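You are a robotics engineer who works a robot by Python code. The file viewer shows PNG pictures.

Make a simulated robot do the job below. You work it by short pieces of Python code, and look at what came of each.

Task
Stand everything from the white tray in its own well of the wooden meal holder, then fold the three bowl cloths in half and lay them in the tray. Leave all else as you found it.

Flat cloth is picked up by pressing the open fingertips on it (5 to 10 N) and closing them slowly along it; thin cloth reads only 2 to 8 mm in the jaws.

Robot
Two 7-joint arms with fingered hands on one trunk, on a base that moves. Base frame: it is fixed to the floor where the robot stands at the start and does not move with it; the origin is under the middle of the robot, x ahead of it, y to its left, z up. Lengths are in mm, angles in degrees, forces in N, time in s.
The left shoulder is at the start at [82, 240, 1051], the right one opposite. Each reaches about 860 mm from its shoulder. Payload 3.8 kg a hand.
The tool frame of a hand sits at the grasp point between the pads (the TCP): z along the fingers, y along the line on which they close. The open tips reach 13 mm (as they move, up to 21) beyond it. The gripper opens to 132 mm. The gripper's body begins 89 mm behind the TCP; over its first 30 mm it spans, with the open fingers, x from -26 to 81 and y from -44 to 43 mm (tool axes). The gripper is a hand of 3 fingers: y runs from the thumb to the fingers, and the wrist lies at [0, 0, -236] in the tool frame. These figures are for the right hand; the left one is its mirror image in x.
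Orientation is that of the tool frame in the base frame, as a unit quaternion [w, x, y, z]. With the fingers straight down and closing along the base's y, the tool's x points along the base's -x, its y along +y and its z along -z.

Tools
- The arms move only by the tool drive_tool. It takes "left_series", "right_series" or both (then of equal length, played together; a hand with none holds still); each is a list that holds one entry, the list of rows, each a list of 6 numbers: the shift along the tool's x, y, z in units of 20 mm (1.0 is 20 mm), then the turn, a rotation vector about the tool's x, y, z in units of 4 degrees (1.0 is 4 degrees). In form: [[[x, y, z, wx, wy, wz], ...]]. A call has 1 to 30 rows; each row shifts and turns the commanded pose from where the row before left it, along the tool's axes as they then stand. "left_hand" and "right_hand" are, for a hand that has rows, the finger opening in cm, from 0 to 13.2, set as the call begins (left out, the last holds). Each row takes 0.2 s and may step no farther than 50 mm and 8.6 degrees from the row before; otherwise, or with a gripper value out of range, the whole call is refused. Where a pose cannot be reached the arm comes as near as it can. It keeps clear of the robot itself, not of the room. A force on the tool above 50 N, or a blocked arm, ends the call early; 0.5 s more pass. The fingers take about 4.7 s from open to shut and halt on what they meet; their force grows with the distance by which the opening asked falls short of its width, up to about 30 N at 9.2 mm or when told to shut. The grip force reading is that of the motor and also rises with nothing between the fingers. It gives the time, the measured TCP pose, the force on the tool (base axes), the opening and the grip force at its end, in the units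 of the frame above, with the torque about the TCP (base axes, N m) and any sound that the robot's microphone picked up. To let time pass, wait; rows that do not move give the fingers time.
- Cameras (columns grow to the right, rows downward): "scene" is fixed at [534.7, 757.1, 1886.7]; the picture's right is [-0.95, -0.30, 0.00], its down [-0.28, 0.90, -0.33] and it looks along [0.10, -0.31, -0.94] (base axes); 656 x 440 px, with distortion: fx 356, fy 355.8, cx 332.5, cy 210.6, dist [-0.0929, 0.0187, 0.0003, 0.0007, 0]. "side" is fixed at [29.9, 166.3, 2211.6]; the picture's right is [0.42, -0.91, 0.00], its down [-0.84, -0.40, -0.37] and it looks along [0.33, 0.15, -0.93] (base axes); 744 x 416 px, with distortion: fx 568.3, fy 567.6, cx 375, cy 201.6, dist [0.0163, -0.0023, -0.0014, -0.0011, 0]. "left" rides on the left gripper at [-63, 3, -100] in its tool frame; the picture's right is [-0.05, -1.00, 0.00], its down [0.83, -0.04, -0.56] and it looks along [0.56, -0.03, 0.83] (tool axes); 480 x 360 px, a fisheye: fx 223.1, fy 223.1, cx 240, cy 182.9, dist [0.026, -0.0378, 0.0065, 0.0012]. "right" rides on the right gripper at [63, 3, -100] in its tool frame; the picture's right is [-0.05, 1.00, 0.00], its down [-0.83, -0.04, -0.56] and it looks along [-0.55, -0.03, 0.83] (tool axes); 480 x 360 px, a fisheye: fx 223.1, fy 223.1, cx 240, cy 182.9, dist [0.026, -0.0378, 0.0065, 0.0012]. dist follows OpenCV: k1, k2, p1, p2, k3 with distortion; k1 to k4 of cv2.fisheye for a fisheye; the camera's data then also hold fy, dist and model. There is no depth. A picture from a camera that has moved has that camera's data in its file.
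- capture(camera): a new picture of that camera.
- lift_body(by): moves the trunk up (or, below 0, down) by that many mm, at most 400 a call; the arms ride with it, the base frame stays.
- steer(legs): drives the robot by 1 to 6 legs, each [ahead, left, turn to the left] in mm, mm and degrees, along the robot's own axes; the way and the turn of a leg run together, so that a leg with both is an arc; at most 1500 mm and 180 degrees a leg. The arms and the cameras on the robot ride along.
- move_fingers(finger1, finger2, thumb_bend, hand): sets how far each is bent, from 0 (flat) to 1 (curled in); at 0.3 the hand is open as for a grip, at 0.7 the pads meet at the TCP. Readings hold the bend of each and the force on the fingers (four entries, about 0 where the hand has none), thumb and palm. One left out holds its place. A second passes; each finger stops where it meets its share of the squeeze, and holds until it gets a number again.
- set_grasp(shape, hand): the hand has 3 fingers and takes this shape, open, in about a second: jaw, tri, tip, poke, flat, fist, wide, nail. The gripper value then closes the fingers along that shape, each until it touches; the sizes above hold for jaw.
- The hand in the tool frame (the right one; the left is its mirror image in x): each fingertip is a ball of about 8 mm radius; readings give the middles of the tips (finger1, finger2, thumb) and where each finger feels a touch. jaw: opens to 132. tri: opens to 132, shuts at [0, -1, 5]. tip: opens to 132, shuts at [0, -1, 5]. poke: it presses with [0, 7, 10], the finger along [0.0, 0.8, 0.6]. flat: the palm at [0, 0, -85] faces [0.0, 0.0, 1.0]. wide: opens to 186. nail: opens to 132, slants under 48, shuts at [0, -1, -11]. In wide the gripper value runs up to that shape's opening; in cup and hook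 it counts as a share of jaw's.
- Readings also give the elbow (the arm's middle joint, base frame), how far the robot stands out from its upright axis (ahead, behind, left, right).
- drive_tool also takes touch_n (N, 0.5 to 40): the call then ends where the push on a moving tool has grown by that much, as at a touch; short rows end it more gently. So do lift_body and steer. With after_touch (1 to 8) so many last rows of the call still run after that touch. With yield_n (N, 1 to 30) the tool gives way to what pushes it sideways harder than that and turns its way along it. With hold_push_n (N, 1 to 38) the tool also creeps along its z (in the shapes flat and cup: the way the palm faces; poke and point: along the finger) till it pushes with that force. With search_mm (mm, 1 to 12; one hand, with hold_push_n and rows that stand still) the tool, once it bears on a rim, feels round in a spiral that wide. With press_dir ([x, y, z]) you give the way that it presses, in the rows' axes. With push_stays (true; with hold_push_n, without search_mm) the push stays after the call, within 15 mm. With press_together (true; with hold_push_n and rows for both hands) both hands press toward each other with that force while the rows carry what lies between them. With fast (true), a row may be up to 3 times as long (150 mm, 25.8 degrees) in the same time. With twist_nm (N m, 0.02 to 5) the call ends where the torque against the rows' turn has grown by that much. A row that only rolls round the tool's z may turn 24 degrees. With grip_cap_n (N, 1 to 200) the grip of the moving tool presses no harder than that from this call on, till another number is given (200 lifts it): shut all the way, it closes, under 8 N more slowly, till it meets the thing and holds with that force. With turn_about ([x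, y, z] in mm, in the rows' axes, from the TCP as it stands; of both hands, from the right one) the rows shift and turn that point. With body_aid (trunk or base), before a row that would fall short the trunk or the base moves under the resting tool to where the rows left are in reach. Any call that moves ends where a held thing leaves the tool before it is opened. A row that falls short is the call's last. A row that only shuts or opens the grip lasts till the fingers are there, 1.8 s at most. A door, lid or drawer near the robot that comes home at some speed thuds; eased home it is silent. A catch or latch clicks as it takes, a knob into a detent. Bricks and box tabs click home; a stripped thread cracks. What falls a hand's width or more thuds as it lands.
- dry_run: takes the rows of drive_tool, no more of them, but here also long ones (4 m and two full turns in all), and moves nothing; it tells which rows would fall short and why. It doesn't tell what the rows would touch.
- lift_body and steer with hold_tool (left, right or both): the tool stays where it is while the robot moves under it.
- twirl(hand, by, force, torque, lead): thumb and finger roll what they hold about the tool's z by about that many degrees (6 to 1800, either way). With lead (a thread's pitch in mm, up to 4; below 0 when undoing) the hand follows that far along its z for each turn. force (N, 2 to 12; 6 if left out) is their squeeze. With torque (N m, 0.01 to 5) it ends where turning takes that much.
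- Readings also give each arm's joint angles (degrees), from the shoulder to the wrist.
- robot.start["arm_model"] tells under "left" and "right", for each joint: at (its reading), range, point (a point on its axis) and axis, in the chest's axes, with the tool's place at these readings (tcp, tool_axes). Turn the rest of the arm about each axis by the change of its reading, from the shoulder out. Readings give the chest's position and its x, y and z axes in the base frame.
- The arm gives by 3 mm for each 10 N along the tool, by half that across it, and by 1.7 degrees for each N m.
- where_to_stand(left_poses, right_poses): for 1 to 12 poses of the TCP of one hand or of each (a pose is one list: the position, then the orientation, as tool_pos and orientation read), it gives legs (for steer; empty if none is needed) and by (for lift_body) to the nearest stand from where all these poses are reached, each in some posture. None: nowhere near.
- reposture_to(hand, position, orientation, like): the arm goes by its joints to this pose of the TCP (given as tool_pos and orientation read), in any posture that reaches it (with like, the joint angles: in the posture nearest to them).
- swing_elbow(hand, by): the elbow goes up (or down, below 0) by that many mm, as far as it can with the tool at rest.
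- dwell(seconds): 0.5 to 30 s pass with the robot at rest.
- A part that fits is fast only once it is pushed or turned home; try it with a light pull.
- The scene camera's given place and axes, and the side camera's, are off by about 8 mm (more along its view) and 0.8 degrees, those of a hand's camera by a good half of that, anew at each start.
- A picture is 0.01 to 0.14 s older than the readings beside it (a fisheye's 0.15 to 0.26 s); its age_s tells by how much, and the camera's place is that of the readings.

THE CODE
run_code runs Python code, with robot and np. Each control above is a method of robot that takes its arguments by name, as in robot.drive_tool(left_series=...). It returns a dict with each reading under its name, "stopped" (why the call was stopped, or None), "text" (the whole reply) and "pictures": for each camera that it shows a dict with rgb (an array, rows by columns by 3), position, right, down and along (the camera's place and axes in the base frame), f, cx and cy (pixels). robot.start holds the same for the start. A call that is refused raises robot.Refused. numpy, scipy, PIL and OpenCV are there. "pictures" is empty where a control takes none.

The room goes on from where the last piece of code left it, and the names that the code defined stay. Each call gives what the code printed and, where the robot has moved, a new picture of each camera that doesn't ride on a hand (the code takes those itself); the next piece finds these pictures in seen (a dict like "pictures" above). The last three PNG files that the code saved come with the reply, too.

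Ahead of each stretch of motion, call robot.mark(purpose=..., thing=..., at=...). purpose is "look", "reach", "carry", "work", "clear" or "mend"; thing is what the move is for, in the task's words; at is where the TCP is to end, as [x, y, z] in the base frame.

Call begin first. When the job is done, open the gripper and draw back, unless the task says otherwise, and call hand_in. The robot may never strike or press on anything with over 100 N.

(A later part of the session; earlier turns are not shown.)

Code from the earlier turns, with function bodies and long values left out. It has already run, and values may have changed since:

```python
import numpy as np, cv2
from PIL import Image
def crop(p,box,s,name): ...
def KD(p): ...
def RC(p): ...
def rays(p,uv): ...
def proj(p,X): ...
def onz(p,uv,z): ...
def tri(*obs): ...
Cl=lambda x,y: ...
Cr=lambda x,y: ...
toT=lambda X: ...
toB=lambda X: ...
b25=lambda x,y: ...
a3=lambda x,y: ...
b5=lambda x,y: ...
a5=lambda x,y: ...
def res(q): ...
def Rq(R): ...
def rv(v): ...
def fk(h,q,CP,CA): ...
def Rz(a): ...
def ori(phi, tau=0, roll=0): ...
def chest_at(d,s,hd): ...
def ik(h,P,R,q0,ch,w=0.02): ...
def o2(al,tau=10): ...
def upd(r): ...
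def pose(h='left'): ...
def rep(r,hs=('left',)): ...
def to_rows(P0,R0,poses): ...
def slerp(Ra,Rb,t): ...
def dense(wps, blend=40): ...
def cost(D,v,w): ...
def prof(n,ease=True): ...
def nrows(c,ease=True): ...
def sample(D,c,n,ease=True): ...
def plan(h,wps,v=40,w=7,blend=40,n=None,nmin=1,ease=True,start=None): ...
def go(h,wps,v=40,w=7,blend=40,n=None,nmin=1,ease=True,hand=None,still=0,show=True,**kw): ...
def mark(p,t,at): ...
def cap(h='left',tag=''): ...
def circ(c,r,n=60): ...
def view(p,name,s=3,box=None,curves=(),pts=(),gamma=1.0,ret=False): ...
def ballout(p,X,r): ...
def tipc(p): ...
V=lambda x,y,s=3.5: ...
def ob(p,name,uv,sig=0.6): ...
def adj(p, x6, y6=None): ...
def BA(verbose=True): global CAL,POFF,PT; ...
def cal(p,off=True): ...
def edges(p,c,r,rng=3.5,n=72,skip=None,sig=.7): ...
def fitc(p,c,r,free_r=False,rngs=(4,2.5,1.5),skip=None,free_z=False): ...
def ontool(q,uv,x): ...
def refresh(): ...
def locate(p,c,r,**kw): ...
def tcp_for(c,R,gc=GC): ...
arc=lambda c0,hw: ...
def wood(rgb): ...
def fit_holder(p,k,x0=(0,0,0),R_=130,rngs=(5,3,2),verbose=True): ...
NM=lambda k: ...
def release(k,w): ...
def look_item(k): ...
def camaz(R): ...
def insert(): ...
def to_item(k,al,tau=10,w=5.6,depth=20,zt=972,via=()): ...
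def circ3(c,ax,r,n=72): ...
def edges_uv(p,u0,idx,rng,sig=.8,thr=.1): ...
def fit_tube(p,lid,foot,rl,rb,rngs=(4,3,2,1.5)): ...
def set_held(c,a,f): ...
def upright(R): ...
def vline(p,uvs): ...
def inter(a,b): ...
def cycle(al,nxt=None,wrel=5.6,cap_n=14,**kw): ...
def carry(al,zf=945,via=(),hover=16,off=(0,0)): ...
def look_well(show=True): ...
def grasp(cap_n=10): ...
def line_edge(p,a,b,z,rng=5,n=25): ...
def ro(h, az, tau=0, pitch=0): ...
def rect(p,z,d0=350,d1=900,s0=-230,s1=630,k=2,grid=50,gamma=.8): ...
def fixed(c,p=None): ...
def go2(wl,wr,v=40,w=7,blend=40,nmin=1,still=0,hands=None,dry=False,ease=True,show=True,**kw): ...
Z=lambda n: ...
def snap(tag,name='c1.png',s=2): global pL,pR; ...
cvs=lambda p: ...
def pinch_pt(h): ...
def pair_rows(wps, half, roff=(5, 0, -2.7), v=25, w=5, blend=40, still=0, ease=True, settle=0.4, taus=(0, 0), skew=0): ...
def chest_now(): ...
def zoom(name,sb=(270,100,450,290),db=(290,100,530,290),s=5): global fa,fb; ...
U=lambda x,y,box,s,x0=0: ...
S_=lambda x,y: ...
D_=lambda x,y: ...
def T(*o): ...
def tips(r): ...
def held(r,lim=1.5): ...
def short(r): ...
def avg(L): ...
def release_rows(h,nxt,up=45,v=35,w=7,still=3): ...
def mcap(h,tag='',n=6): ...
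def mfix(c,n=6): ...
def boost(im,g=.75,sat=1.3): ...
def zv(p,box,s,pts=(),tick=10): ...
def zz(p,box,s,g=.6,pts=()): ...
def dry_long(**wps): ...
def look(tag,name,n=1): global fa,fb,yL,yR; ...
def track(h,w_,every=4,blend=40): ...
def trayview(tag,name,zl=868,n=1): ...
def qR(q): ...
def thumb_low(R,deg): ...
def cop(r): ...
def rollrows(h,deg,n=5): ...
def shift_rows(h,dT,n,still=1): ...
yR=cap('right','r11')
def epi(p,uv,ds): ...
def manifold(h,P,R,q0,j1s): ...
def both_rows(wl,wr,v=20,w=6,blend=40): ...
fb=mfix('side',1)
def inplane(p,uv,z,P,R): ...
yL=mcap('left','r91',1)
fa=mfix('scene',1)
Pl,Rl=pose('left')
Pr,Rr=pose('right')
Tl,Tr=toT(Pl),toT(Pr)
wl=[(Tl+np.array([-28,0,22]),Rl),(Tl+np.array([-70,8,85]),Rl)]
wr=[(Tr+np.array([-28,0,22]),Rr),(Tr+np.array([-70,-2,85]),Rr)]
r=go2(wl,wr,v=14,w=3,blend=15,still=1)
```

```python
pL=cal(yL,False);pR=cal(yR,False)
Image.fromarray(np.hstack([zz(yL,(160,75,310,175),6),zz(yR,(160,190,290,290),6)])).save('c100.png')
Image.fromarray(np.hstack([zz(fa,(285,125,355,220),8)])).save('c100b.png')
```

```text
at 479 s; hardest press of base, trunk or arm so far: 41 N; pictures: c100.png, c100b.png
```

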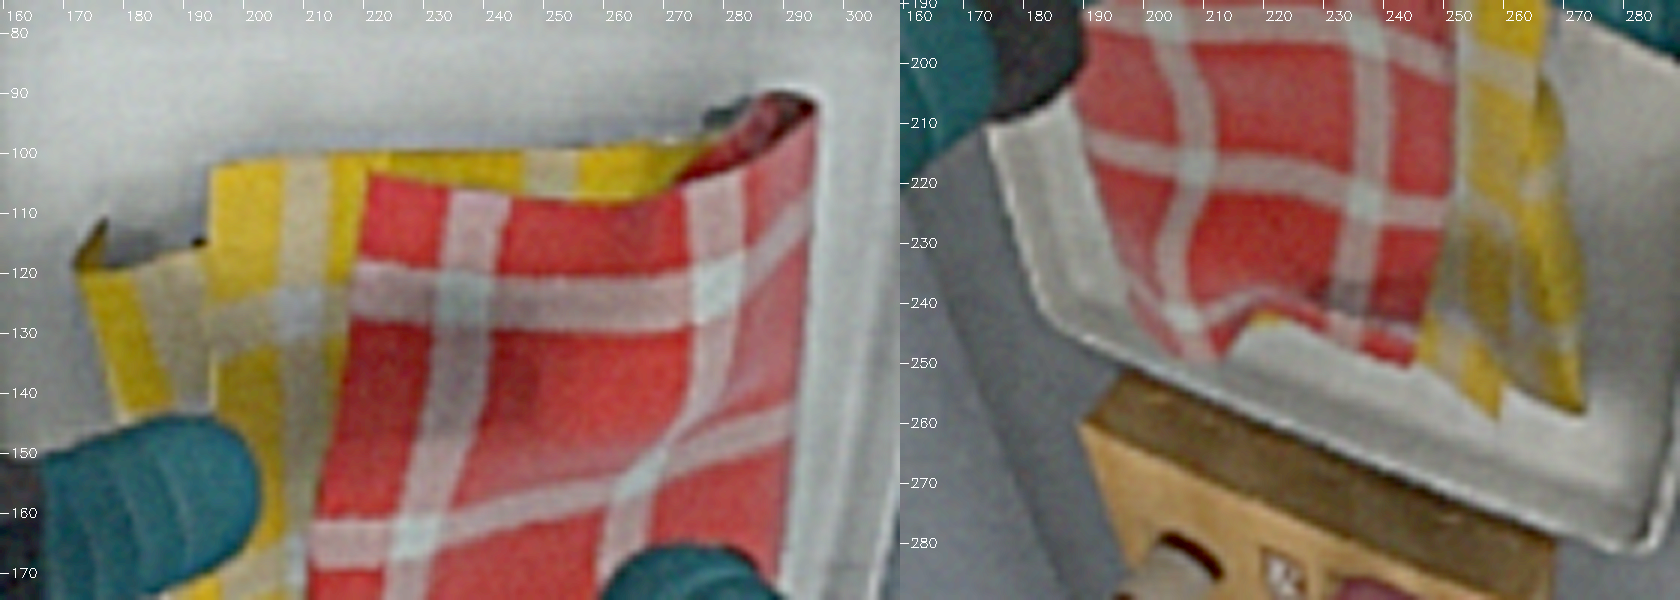

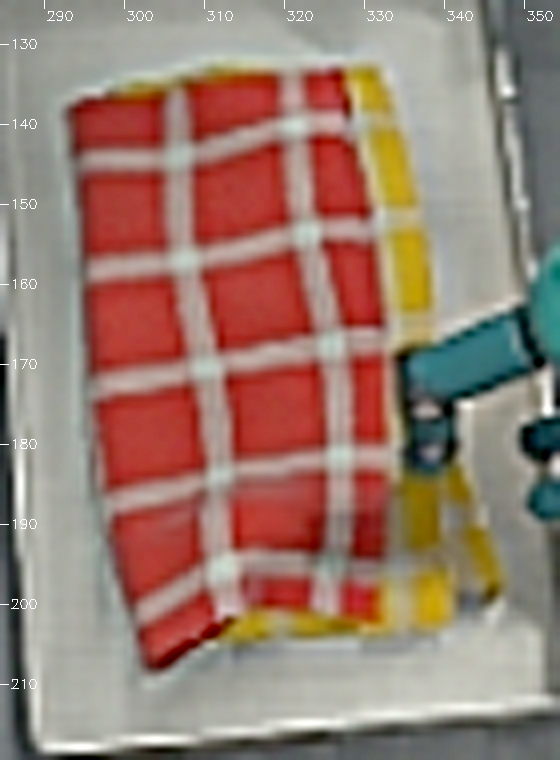

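```python
for nm,o in {'left far cross':((pL,(278,123)),(pR,(206,242))),'left near cross':((pL,(236,124)),(pR,(234,243))),'2nd far':((pL,(266,156)),(pR,(209,218))),'2nd near':((pL,(228,164)),(pR,(236,223))),'red corner':((pL,(221,103)),(pR,(246,251))),'yellow top corner':((pL,(195,102)),(pR,(259,260))),'yellow curl':((pL,(172,119)),(pR,(274,258)))}.items():
    X,e=tri(*o);print(nm,toT(X),round(e,1))
```

```text
left far cross [811.9  85.9 895.6] 2.6
left near cross [769.2  84.2 879.1] 2.6
2nd far [807.7  41.  884. ] 1.5
2nd near [761.7  37.3 879. ] 3.4
red corner [754.3 106.4 870.4] 1.5
yellow top corner [727.  111.1 875.1] 3.1
yellow curl [703.6  96.8 872.4] 2.6
at 479 s; hardest press of base, trunk or arm so far: 41 N; pictures: none, as the robot has not moved
```

```python
wl=[((575,115,1095),ro('left',90,0,14))];wr=[((575,-125,1095),ro('right',-90,0,14))]
go2(wl,wr,v=28,w=5,dry=True)
mark('clear','red bowl cloth',(575,115,1095))
r=go2(wl,wr,v=28,w=5,hands=8,still=2)
print([l for l in r['text'].split('\n') if 'leant' in l or 'press' in l or 'sound' in l])
look('r101','c101.png',4)
a=rect(fa,880,640,920,-230,630,k=2,grid=0);b=rect(fb,880,640,920,-230,630,k=2,grid=0)
Image.fromarray(np.vstack([a,b])).save('c101r.png')
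s0=robot.start['pictures']
Image.fromarray(np.vstack([np.hstack([cv2.resize(s0['side']['rgb'],(930,520)),cv2.resize(fb['rgb'].astype(np.uint8),(930,520))]),np.hstack([cv2.resize(s0['scene']['rgb'],(930,624)),cv2.resize(fa['rgb'].astype(np.uint8),(930,624))])])).save('c101s.png')
```

```text
8 every row is in reach
left fingertips at the last pose, as now bent (base frame): [[459.0, 334.0, 1085.0], [469.0, 312.0, 1085.0], [506.0, 341.0, 1097.0]]
right fingertips at the last pose, as now bent (base frame): [[564.0, 91.0, 1085.0], [554.0, 113.0, 1085.0], [600.0, 120.0, 1097.0]]
t 481.1 stopped: None chest [159.4, 140.8, 1061.4] {}
  left T [ 575.   114.5 1095.6] z-axis [ 23.9  -0.1 -97.1] camaz 90.1 F [ 0.2  0.1 -0.3] w 78.4 gf 0.2 [0.0, 0.1, 0.1, 0.0, 0.0, 0.1] 
    elbow [ 427.1  397.4 1289. ] q [155.6, 46.5, -81.5, 99.8, -63.0, 90.0, 76.2]
  right T [ 575.1 -125.5 1095.6] z-axis [ 24.5  -0.3 -96.9] camaz -89.5 F [ 0.1  0.6 -0.3] w 79.0 gf 0.1 [0.0, 0.1, 0.0, 0.1, 0.1, 0.1] 
    elbow [ 454.2 -395.8 1214.9] q [153.2, 96.3, -78.1, 126.2, 119.8, -105.1, -103.3]
['hardest press of base, trunk or arm so far: 41 N']
at 481 s; hardest press of base, trunk or arm so far: 41 N; pictures: scene, side, c101.png, c101r.png, c101s.png
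```

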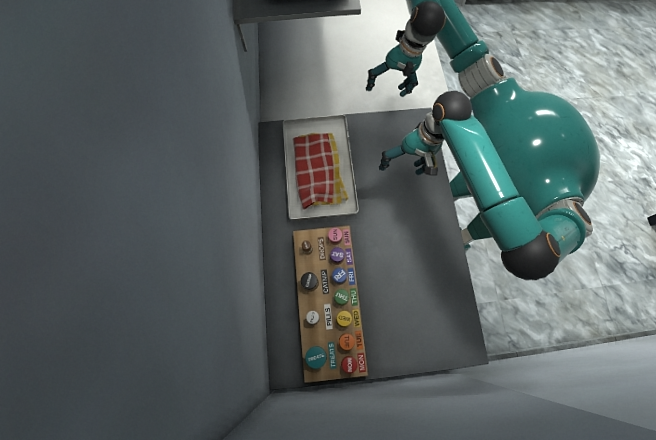

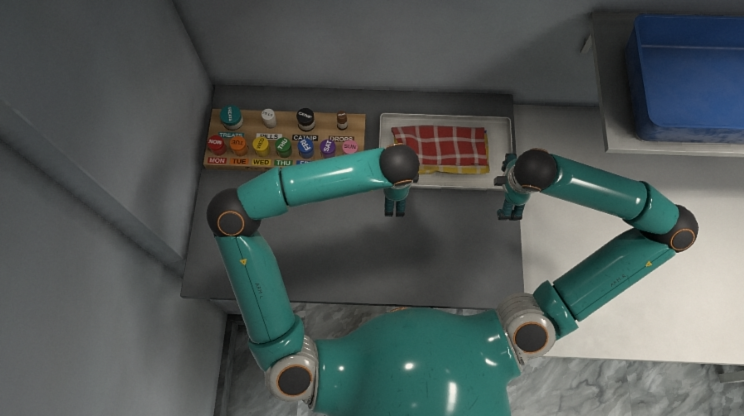

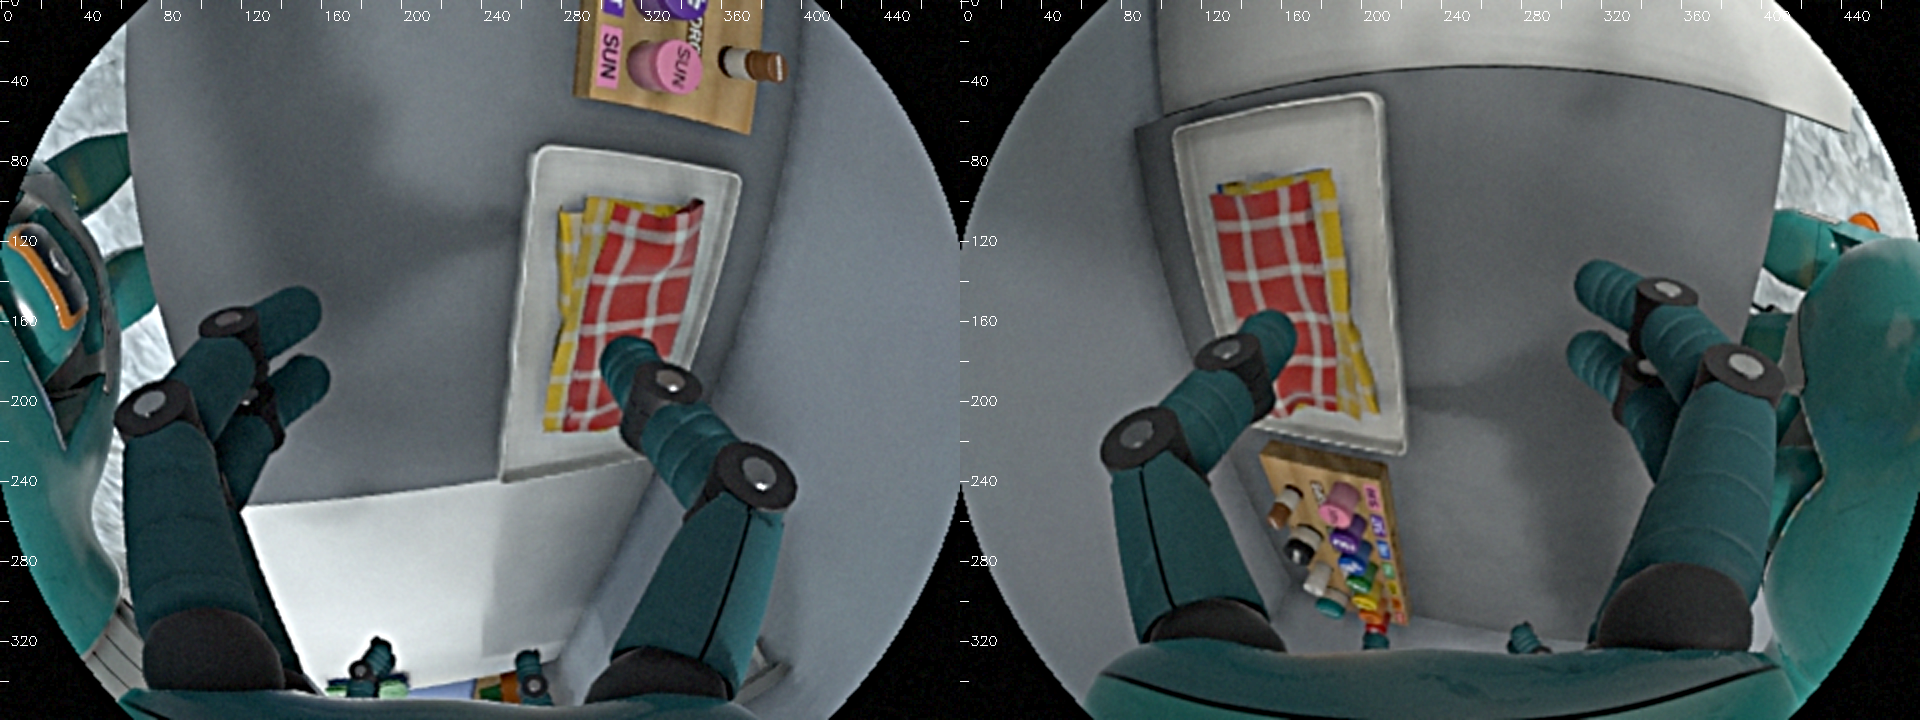

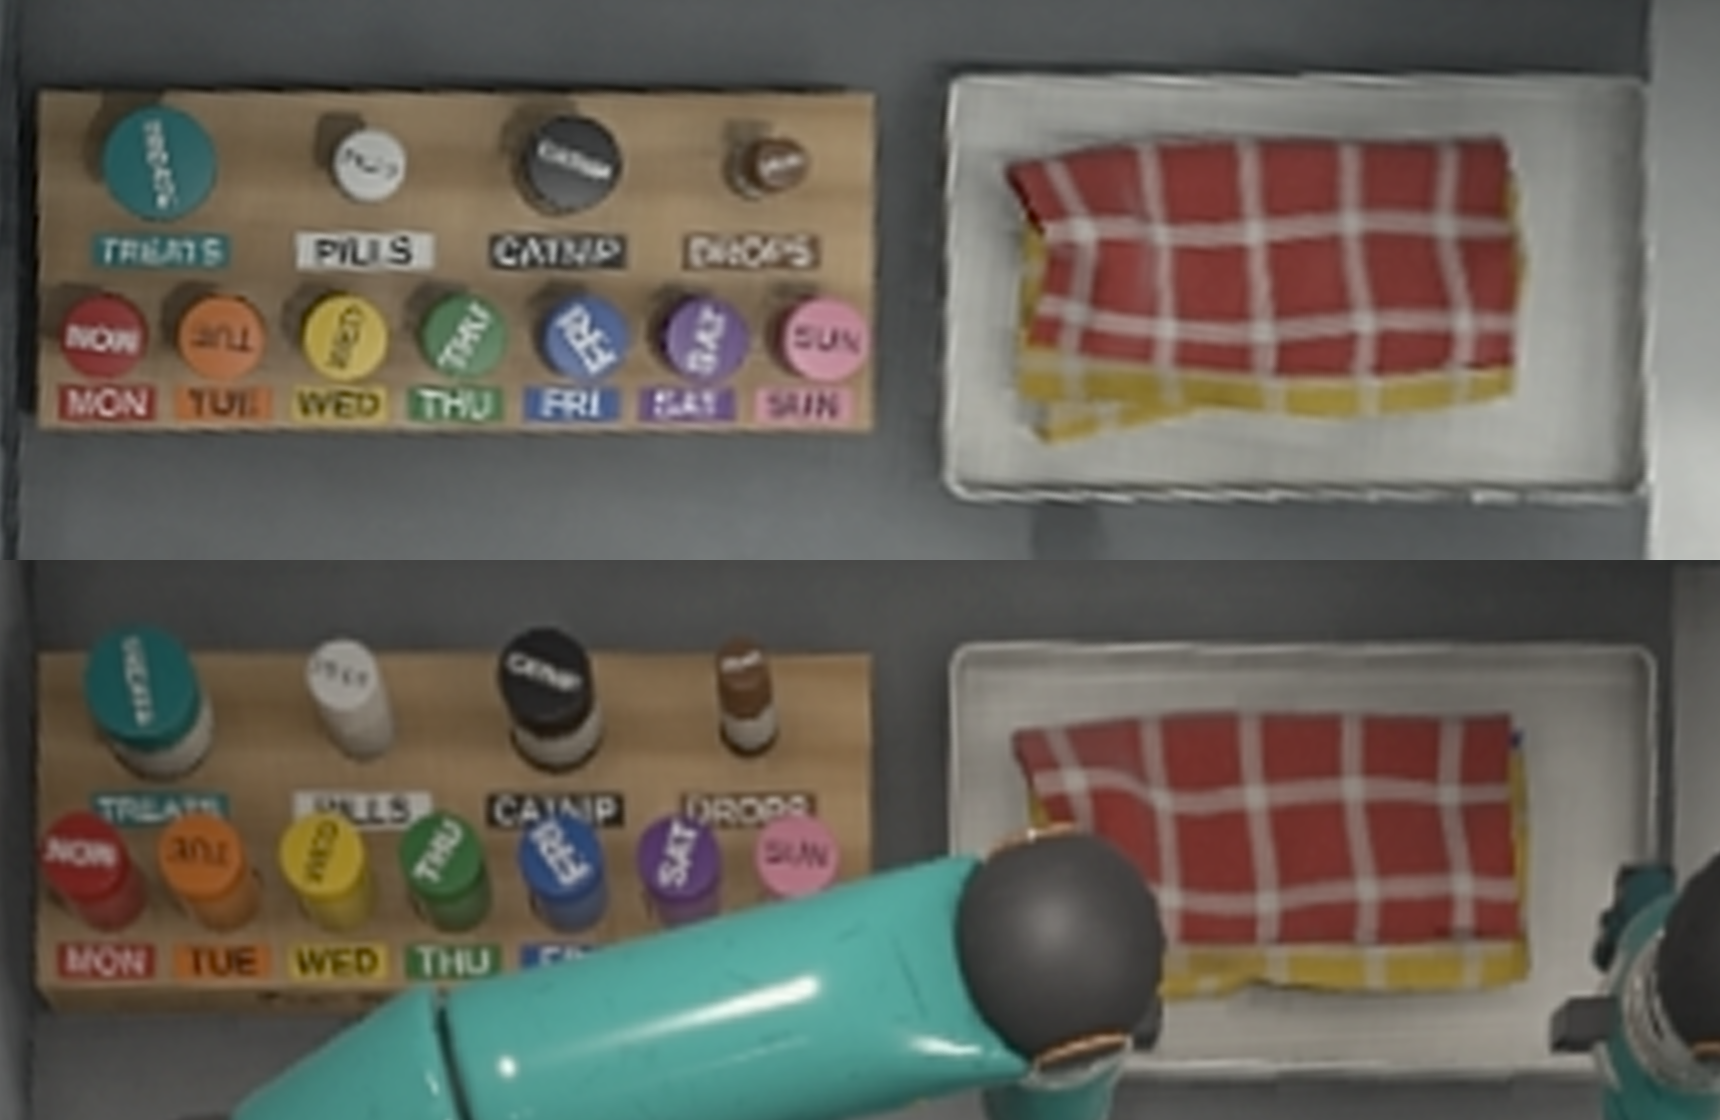

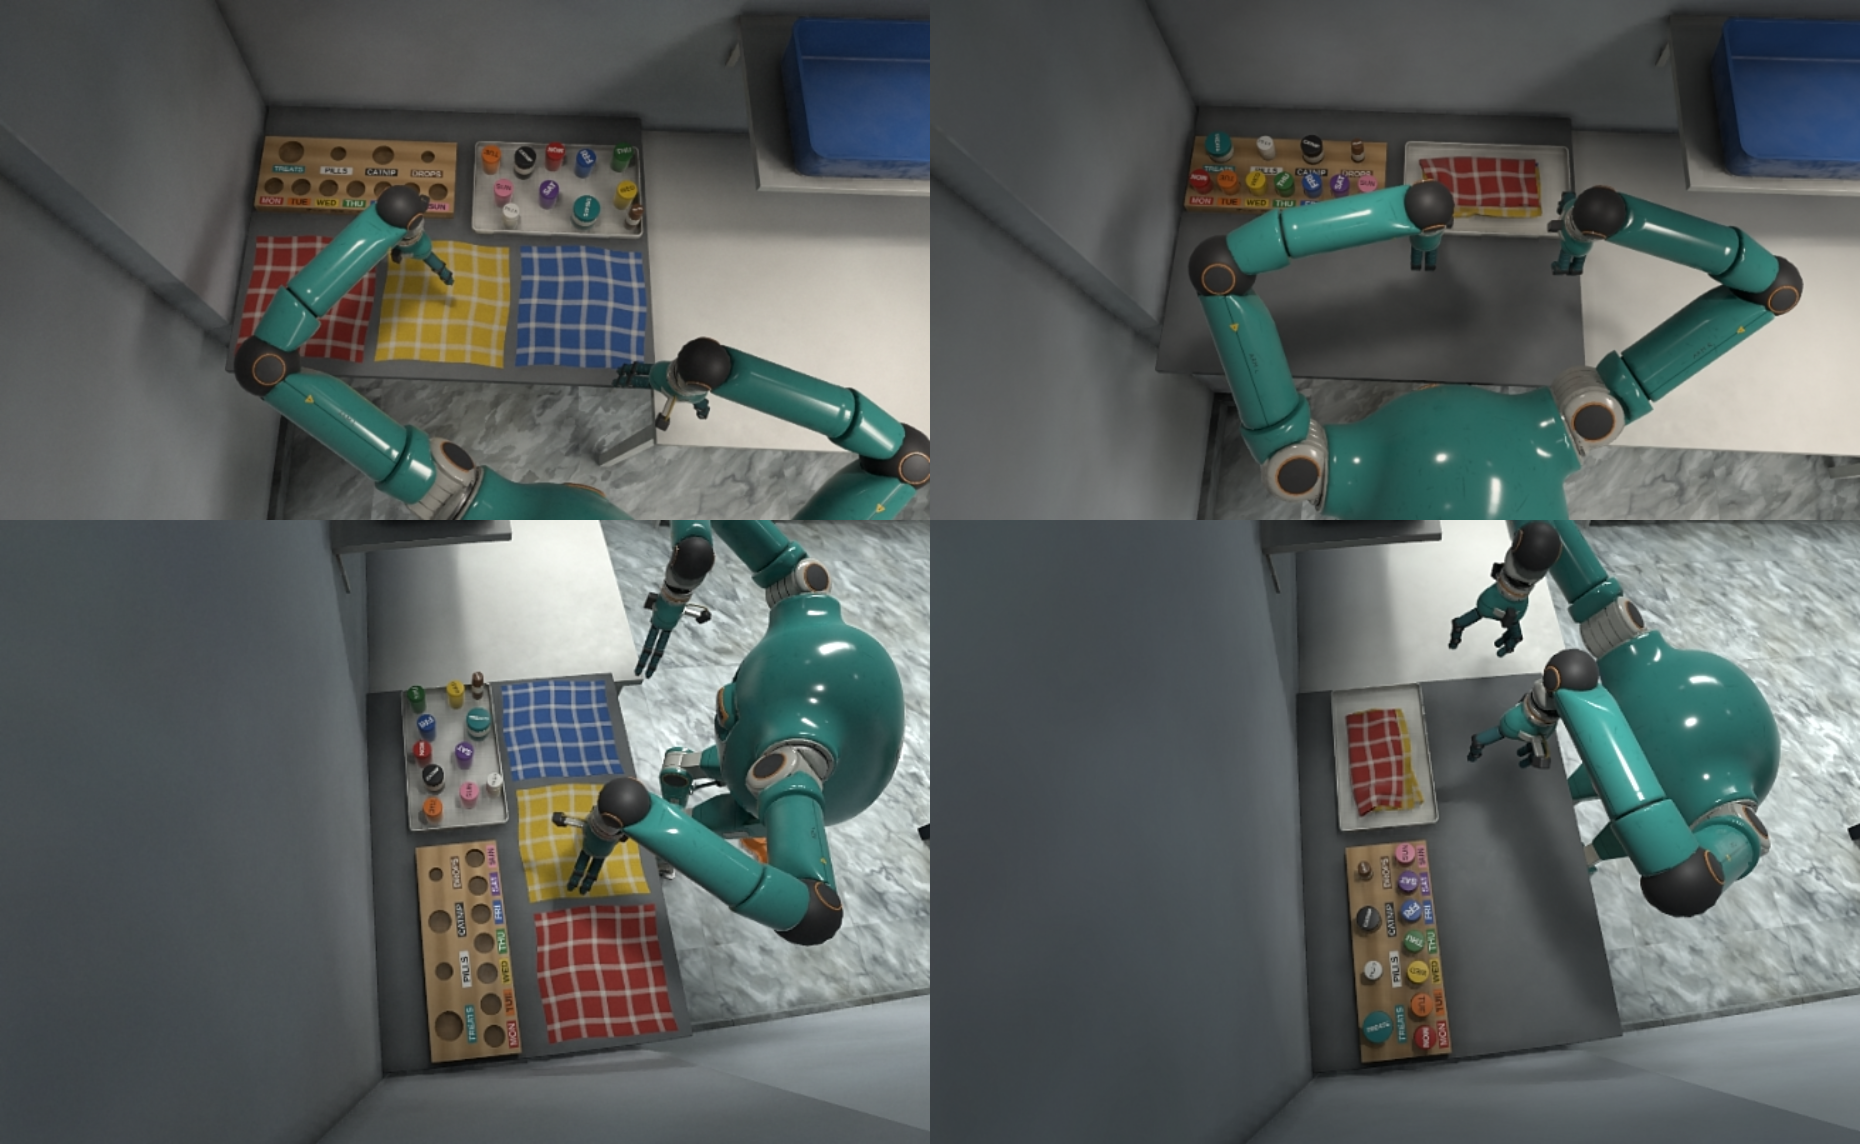

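Request:
hand_in()

```text
Handed in.
```

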